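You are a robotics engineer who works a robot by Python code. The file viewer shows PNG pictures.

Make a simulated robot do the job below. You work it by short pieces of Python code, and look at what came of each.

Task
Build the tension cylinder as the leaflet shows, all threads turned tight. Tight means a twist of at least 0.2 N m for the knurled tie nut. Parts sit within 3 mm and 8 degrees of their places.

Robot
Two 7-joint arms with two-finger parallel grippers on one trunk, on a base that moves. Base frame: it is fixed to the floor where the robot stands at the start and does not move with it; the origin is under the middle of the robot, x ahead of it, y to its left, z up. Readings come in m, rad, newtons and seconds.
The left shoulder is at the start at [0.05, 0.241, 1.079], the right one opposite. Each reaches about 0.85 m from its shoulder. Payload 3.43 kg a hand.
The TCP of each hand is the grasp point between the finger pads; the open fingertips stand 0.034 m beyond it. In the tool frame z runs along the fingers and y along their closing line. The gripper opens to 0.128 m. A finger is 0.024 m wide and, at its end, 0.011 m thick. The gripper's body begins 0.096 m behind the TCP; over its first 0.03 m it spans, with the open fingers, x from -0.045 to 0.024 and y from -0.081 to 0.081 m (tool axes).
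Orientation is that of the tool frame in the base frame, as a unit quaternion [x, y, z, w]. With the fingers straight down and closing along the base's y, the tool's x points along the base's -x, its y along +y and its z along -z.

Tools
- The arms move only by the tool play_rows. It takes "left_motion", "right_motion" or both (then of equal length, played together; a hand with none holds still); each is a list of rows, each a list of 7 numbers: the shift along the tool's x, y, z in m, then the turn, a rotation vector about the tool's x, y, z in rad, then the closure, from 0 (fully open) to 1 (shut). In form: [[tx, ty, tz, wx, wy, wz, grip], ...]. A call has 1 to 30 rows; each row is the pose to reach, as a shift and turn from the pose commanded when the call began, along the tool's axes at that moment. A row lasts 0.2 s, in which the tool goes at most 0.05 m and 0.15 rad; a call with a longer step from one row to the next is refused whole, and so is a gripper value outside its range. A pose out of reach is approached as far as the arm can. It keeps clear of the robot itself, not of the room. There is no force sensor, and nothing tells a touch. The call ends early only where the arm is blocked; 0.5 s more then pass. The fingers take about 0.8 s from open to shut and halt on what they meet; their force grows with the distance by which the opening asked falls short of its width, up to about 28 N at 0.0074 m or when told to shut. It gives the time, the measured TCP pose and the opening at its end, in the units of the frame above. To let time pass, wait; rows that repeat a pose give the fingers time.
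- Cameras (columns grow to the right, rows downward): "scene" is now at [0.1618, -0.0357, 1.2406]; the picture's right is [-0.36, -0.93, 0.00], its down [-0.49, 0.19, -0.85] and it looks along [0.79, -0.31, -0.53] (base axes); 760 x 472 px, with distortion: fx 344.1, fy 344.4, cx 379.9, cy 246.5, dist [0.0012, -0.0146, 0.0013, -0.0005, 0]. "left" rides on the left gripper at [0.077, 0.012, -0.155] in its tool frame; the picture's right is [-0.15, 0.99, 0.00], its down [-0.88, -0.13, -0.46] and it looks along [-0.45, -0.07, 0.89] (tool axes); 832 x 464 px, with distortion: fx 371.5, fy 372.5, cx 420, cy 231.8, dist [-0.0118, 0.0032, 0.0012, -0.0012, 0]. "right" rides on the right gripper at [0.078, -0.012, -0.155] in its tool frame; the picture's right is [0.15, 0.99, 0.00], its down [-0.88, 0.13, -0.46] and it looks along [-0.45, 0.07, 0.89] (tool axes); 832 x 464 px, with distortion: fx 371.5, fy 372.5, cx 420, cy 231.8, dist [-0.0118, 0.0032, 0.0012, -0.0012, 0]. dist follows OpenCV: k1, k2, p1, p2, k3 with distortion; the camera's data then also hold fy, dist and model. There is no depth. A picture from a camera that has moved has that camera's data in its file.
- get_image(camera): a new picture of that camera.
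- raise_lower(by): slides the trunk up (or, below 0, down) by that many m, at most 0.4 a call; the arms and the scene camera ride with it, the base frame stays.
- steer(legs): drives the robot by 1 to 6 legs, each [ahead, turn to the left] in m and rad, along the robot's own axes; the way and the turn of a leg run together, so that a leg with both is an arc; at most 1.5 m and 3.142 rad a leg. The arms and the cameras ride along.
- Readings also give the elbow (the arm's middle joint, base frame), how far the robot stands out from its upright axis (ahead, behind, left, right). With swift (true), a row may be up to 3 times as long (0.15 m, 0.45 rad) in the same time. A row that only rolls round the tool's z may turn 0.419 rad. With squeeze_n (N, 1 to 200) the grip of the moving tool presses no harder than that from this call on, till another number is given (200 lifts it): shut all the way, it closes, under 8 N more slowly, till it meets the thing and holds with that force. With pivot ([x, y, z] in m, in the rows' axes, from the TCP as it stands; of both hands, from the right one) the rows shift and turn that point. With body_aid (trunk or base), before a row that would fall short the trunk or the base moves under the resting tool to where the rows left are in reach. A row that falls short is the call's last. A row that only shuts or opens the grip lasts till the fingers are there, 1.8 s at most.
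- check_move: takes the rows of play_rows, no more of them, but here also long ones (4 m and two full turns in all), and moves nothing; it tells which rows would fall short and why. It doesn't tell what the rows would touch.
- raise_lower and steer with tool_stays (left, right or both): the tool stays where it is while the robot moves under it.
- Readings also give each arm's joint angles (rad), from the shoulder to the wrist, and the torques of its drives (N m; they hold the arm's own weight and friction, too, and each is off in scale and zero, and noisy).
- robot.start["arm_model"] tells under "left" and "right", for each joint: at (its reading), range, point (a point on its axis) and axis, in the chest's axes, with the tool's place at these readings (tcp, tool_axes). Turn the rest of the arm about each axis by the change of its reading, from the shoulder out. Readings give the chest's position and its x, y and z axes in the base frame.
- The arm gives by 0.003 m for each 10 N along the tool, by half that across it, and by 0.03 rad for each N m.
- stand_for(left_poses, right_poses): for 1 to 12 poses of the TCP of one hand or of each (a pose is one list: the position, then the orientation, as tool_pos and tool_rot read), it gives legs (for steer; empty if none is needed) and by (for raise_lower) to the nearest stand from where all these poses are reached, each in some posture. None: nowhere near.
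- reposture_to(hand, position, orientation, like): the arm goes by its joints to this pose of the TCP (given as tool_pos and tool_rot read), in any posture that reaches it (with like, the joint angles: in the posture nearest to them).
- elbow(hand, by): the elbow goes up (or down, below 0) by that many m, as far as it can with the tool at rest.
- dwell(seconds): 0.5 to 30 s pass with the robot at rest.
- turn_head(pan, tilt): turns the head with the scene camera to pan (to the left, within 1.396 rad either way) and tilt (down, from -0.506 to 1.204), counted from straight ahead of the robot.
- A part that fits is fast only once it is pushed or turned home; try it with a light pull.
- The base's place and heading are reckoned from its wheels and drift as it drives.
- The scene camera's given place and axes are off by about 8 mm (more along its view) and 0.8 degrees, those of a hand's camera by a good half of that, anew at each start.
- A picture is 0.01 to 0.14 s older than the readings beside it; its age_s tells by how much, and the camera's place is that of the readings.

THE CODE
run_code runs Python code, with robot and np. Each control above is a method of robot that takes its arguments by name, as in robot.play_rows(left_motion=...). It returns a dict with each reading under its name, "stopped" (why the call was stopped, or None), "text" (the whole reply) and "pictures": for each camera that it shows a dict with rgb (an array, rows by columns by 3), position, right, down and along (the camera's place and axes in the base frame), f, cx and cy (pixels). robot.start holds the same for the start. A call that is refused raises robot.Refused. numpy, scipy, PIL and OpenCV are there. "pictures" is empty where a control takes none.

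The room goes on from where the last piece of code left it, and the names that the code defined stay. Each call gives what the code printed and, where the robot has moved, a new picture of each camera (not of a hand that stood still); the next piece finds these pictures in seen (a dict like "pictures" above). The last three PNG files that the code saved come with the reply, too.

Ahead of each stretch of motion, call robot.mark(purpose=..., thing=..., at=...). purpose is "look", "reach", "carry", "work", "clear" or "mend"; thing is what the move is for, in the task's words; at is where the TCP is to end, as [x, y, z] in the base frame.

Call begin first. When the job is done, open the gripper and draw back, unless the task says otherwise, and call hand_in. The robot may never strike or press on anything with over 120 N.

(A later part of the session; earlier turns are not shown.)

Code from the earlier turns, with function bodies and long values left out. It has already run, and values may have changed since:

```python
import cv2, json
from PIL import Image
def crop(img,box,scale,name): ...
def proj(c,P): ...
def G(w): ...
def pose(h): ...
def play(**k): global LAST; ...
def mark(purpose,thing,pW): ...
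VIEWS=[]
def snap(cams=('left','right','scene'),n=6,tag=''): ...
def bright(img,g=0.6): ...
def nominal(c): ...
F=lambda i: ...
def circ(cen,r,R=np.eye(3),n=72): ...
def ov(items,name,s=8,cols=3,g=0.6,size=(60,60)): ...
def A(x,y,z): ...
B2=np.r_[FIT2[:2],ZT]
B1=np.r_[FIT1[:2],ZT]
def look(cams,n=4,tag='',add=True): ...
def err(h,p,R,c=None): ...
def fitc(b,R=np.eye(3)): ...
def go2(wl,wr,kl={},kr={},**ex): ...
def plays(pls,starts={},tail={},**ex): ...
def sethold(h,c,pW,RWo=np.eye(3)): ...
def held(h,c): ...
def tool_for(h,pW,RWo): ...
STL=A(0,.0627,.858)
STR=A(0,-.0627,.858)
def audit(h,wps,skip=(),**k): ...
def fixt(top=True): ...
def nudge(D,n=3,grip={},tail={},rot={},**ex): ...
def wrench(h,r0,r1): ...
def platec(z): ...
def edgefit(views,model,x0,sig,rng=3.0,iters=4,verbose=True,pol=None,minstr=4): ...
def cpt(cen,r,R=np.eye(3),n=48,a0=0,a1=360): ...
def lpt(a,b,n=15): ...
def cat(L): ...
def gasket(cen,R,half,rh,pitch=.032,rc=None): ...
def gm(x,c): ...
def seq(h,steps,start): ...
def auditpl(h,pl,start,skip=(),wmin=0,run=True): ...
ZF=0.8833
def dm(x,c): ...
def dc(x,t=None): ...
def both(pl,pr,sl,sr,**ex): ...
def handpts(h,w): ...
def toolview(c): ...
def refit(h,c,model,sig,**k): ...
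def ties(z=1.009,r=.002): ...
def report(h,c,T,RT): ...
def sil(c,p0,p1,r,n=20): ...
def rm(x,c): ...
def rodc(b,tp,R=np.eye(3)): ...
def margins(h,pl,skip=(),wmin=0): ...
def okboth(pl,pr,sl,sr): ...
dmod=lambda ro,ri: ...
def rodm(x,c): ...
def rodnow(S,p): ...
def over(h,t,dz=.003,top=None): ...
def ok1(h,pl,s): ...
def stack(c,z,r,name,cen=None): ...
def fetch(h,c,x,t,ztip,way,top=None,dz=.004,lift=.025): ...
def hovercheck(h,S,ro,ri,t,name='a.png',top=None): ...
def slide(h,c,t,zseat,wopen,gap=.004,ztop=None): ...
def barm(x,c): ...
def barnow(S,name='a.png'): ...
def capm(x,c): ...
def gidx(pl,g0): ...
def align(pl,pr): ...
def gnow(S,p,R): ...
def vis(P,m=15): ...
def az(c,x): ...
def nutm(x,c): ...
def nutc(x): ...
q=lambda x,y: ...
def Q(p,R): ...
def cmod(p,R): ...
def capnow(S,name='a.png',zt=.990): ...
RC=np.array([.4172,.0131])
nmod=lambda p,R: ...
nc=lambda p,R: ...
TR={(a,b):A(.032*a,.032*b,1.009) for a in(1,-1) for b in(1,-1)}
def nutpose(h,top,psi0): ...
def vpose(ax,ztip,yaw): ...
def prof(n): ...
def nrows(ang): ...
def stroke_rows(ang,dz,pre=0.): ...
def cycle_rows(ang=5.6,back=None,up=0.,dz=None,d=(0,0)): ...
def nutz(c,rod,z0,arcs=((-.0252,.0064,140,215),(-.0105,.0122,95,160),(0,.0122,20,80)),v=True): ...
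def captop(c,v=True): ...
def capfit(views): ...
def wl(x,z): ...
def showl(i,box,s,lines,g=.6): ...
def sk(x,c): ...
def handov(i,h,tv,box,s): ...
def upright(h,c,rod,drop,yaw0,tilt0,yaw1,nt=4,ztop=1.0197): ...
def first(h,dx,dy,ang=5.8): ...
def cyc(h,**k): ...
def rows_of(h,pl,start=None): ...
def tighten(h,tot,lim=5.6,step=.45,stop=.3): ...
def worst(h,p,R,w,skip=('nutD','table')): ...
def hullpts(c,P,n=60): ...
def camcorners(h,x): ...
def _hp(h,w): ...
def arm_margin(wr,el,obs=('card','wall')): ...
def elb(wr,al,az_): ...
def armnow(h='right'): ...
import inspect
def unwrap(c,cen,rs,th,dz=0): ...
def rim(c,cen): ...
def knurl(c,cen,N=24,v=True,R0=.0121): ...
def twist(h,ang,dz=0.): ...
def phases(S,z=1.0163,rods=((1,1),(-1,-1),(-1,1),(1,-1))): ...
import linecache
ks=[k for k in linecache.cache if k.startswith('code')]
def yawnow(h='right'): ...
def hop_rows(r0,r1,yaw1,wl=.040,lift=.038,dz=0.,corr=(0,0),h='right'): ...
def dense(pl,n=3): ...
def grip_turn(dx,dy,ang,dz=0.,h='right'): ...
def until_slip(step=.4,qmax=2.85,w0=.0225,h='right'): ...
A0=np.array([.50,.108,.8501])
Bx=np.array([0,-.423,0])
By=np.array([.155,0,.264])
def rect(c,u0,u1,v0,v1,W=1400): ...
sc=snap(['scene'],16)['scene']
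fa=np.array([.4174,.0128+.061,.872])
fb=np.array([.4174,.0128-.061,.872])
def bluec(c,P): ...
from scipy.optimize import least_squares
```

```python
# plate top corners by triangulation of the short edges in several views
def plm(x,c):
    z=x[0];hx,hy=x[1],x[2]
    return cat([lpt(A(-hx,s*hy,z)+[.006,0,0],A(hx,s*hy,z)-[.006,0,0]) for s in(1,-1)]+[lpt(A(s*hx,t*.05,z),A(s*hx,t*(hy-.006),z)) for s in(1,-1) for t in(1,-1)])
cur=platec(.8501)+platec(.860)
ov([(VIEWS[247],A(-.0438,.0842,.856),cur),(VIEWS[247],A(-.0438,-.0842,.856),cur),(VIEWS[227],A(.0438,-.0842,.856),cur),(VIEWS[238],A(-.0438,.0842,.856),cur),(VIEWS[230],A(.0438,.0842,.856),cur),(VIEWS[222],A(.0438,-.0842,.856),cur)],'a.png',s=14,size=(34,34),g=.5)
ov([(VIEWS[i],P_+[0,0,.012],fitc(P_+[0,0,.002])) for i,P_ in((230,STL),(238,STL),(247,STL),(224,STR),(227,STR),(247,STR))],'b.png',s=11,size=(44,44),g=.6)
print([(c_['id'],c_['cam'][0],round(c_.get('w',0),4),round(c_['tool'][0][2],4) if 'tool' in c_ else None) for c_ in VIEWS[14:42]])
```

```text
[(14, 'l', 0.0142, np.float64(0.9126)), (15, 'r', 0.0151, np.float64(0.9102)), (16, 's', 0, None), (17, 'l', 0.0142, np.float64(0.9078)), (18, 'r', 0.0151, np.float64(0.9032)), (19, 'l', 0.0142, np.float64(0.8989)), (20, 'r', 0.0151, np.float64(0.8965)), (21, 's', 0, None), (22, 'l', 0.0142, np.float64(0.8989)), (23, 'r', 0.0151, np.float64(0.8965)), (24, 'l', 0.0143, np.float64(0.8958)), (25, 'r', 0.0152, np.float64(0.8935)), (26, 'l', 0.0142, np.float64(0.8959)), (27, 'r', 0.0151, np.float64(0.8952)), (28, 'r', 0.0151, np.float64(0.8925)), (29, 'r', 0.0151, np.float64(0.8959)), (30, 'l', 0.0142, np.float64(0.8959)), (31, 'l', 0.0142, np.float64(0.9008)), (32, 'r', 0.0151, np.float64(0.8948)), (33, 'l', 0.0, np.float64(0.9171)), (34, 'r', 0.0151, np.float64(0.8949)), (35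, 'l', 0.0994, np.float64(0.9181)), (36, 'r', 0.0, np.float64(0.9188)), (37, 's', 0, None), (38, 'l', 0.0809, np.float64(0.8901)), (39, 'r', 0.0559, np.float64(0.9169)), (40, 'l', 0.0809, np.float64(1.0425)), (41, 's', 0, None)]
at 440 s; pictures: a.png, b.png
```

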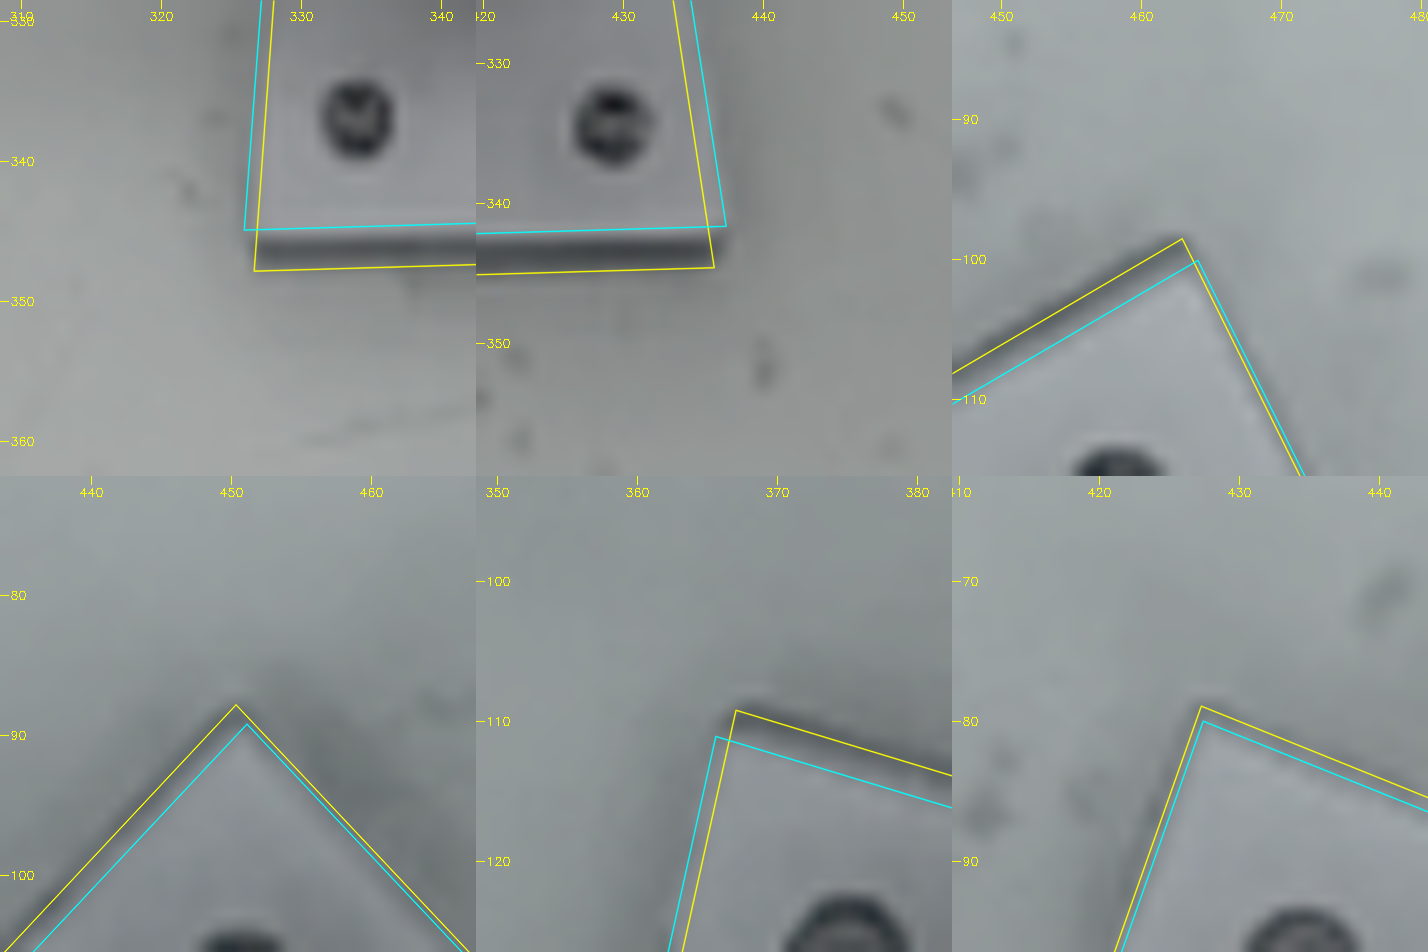

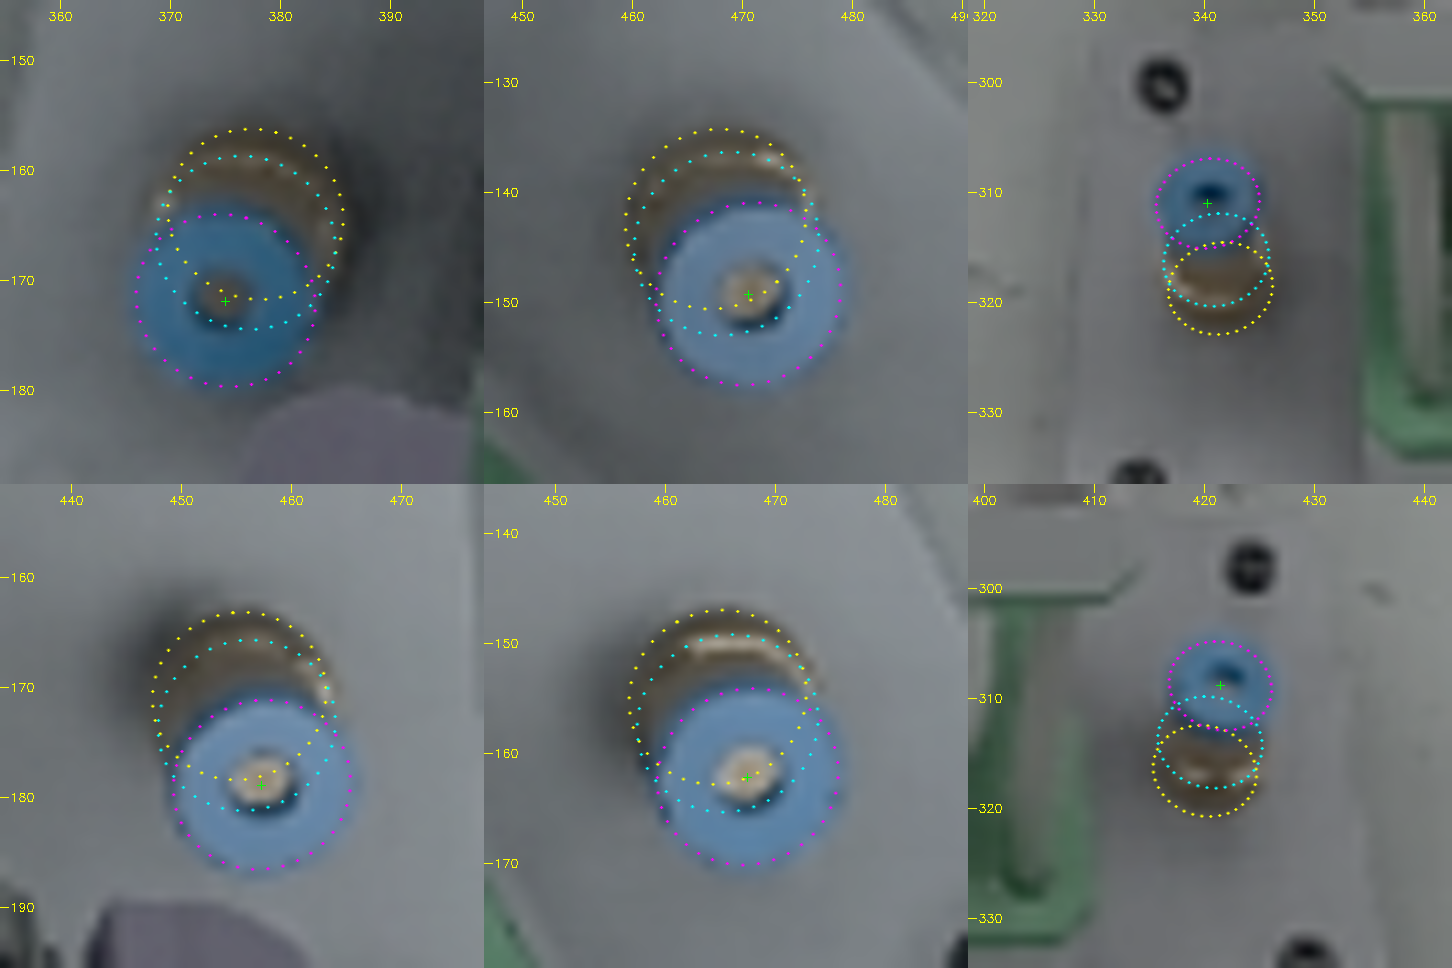

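```python
p0,R0_=pose('right');go_=G(.0287)
ds=[(0,0,0,go_),(0,0,.012,go_),(0,-.001,.034,go_),(-.006,-.012,.060,G(.05)),(-.020,-.040,.084,G(.08)),(-.038,-.076,.102,0.),(-.054,-.112,.112,0.),(-.064,-.136,.116,0.),(-.068,-.145,.117,0.)]
rr=[list(map(float,np.r_[R0_.T@np.array(d[:3]),0,0,0,d[3]])) for d in ds]
pl=[(np.r_[TR[(1,-1)][:2],p0[2]]+np.array(d[:3]),R0_,d[3]) for d in ds]
margins('right',dense(pl));t=robot.check_move(right_motion=rr)['text'];print(t)
if t.startswith('every'):
    mark('clear','knurled tie nut',pl[-1][0])
    r=play(right_motion=rr)
    S=look(['right','scene'],n=10)
    for nm,rod in zip('ABCD',((1,1),(-1,-1),(-1,1),(1,-1))): print(nm,round(nutz(S['scene'],rod,1.0156,v=False)*1e3,2))
    phases(S)
    crop(bright(S['scene']['rgb'],.7),(315,220,455,355),7,'a.png')
    ov([(S['right'],np.r_[RC[:2],.96],[])],'b.png',s=5,size=(220,200),g=.7)
```

```text
right 25 rows: tip/nD 2@0 tip/yellow 4@0 tip/bush 5@0 tip/capboss 5@0 tip/prod 10@6 tip/tie3 11@0
every row is in reach
right W [ 0.3799 -0.1627  1.1566] ypr [-96.07  -0.1   -0.05] w 0.1276 q [-0.168, 1.686, 0.929, 2.311, -0.923, 2.016, 0.051] tau [2.88, 8.23, 4.53, -1.88, -0.25, 0.11, -0.02] stopped None chest 1.204
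{'right': 248, 'scene': 249}
view 248 right n 278 / 292 rms px 0.15 dpos mm [-0.8 -0.7  0.9] drot mrad [ 1.7 -1.4  0. ]
  tool by camera [ 0.3794 -0.1627  1.1575] minus reading [-0.5 -0.1  0.9] [-0.1 -3.4  0.7]
view 249 scene n 157 / 162 rms px 0.15 dpos mm [0.3 0.4 0.3] drot mrad [-0.2  1.2 -0. ]
A 1015.54
B 1015.87
C 1016.01
D 1015.63
A N 24 pts 0 cen [ 449.51   44.69 1016.3 ] R 0.00 amp 0.000 res nan phase deg 0.00
B N 24 pts 0 cen [ 385.29  -19.09 1016.3 ] R 0.00 amp 0.000 res nan phase deg 0.00
C N 24 pts 0 cen [ 385.51   44.91 1016.3 ] R 0.00 amp 0.000 res nan phase deg 0.00
D N 24 pts 0 cen [ 449.29  -19.31 1016.3 ] R 0.00 amp 0.000 res nan phase deg 0.00
at 442 s; pictures: scene, right, a.png, b.png
```

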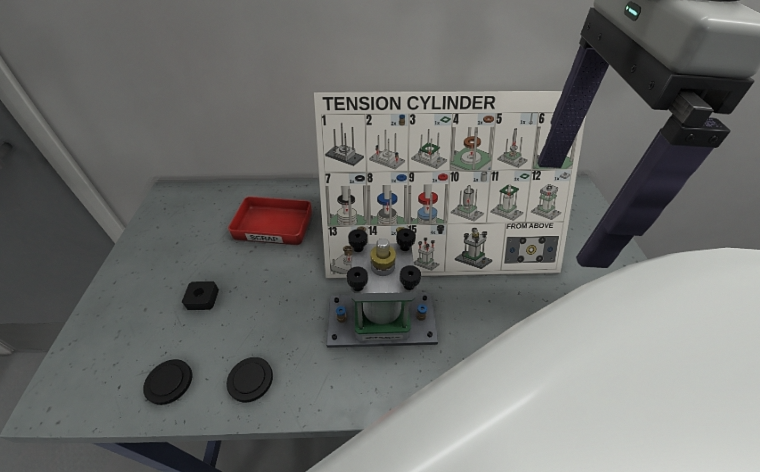

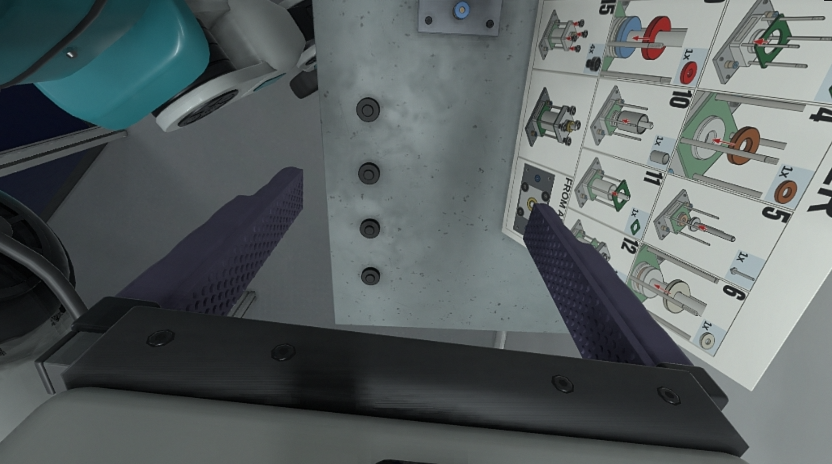

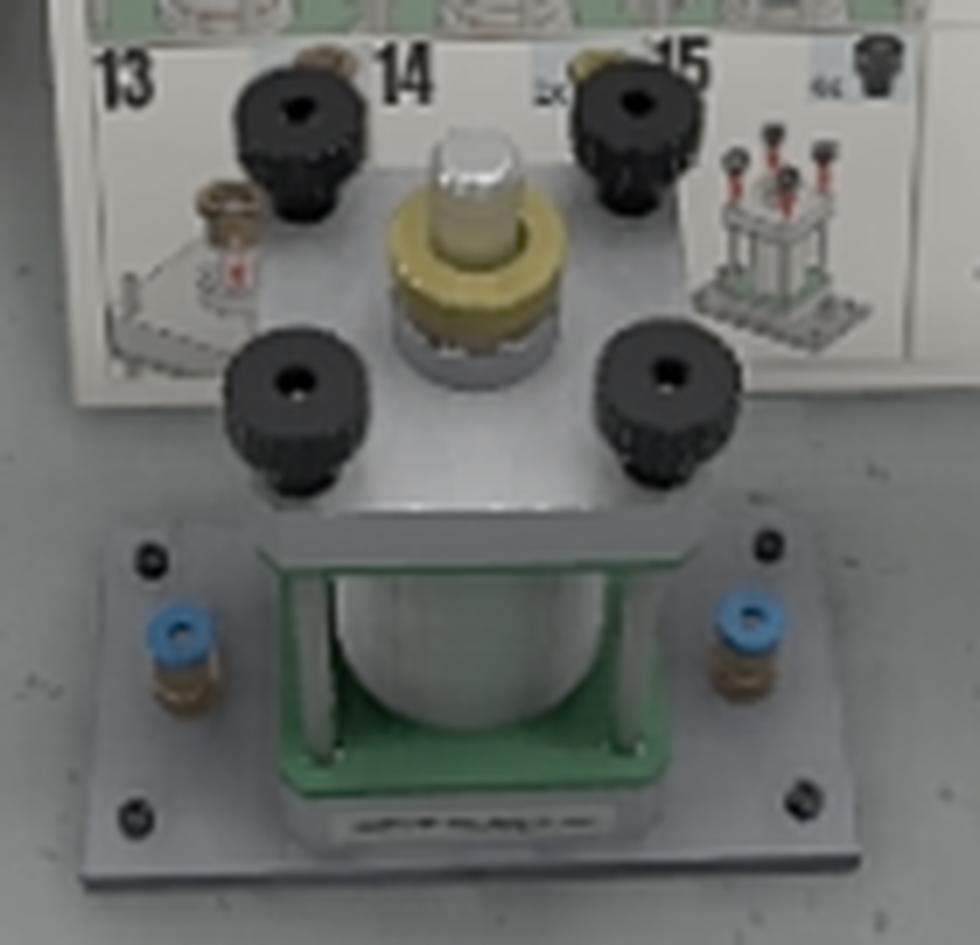

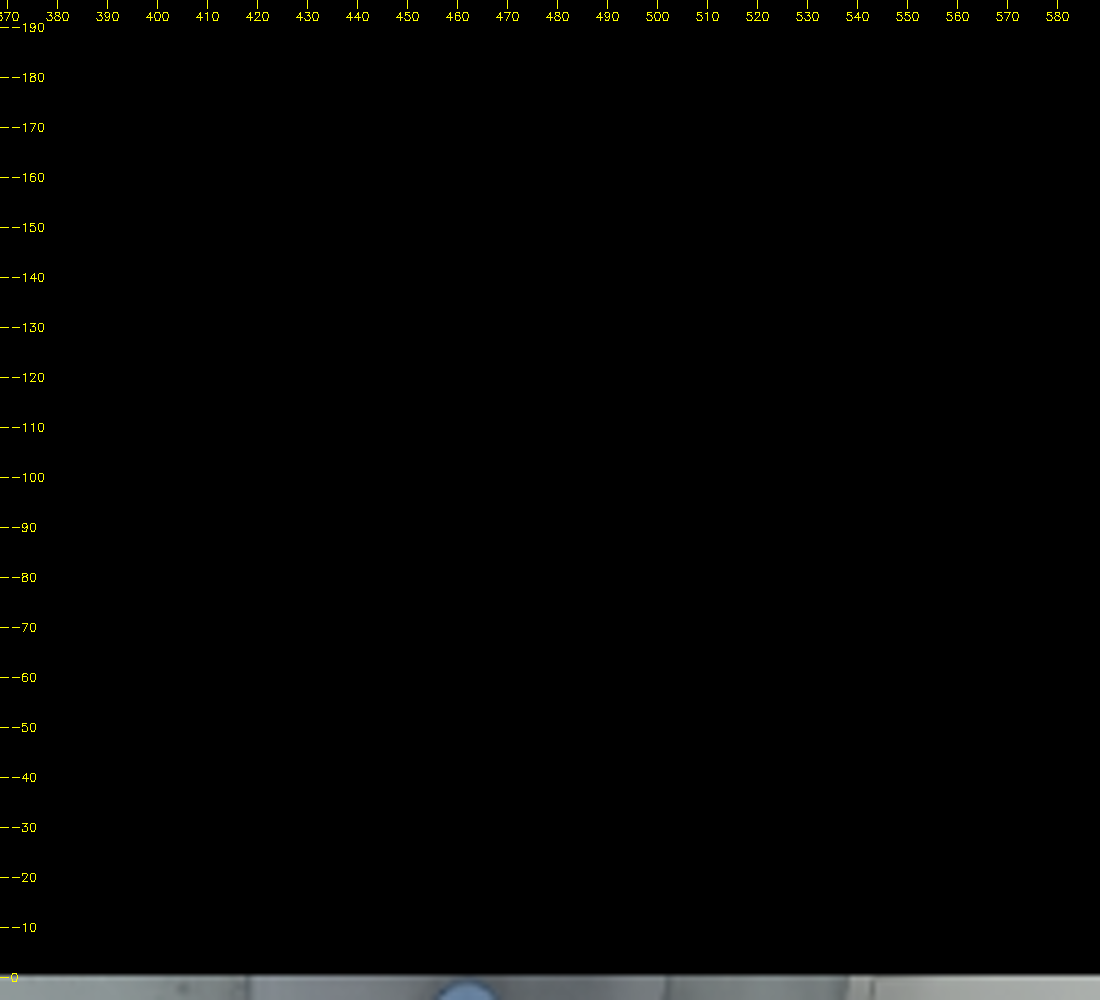

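```python
vs=[VIEWS[i] for i in(228,235,237,243,245,249)]
y=edgefit(vs,lambda x,c:cat([cpt(x[:3],x[3])]),np.r_[RC[:2],1.0155,.0155],[.001,.001,.002,.001],rng=2.5)
print('yellow',np.round(y*1e3,2),'rod axis',np.round(RC[:2]*1e3,1))
try: print(capfit([VIEWS[i] for i in(228,235,237,243,245,249)]))
except Exception as e: print(e)
cv=[circ(y[:3],y[3]),circ(np.r_[RC[:2],1.0365],.006)]+[np.array([A(a*.0385,b*.0385,.9905) for a,b in((1,1),(1,-1),(-1,-1),(-1,1),(1,1))])]
ov([(VIEWS[i],np.r_[RC[:2],1.0],cv) for i in(237,243)],'a.png',s=4,size=(190,190),g=.7)
```

```text
fit [ 416.91   12.51 1015.77   15.92] +- [0.04 0.04 0.13 0.03] inl [(26, 45), (29, 44), (30, 43), (26, 44), (28, 38), (31, 46)]
yellow [ 416.91   12.51 1015.77   15.92] rod axis [417.2  13.1]
fit [417.01  12.44 989.93   4.45   4.85  -6.34] +- [0.04 0.03 0.08 3.46 3.44 1.41] inl [(51, 76), (57, 67), (42, 67), (60, 70), (51, 70), (57, 81)]
   corners z {(1, 1): 989.92, (1, -1): 989.63, (-1, 1): 990.23, (-1, -1): 989.95}
[ 0.417   0.0124  0.9899  0.0044  0.0048 -0.0063]
at 442 s; pictures: a.png
```

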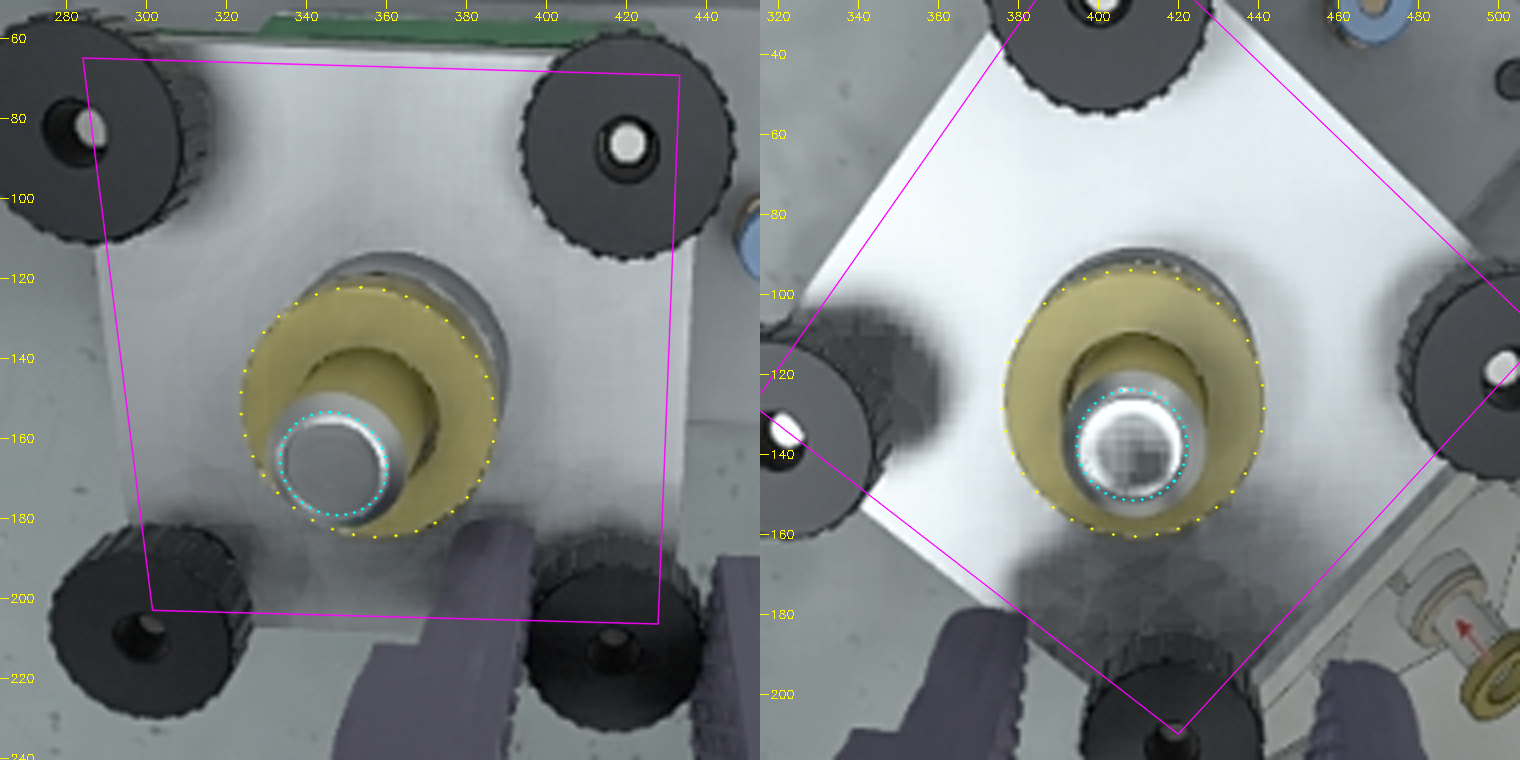

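Request:
hand_in()

```text
Handed in.
```

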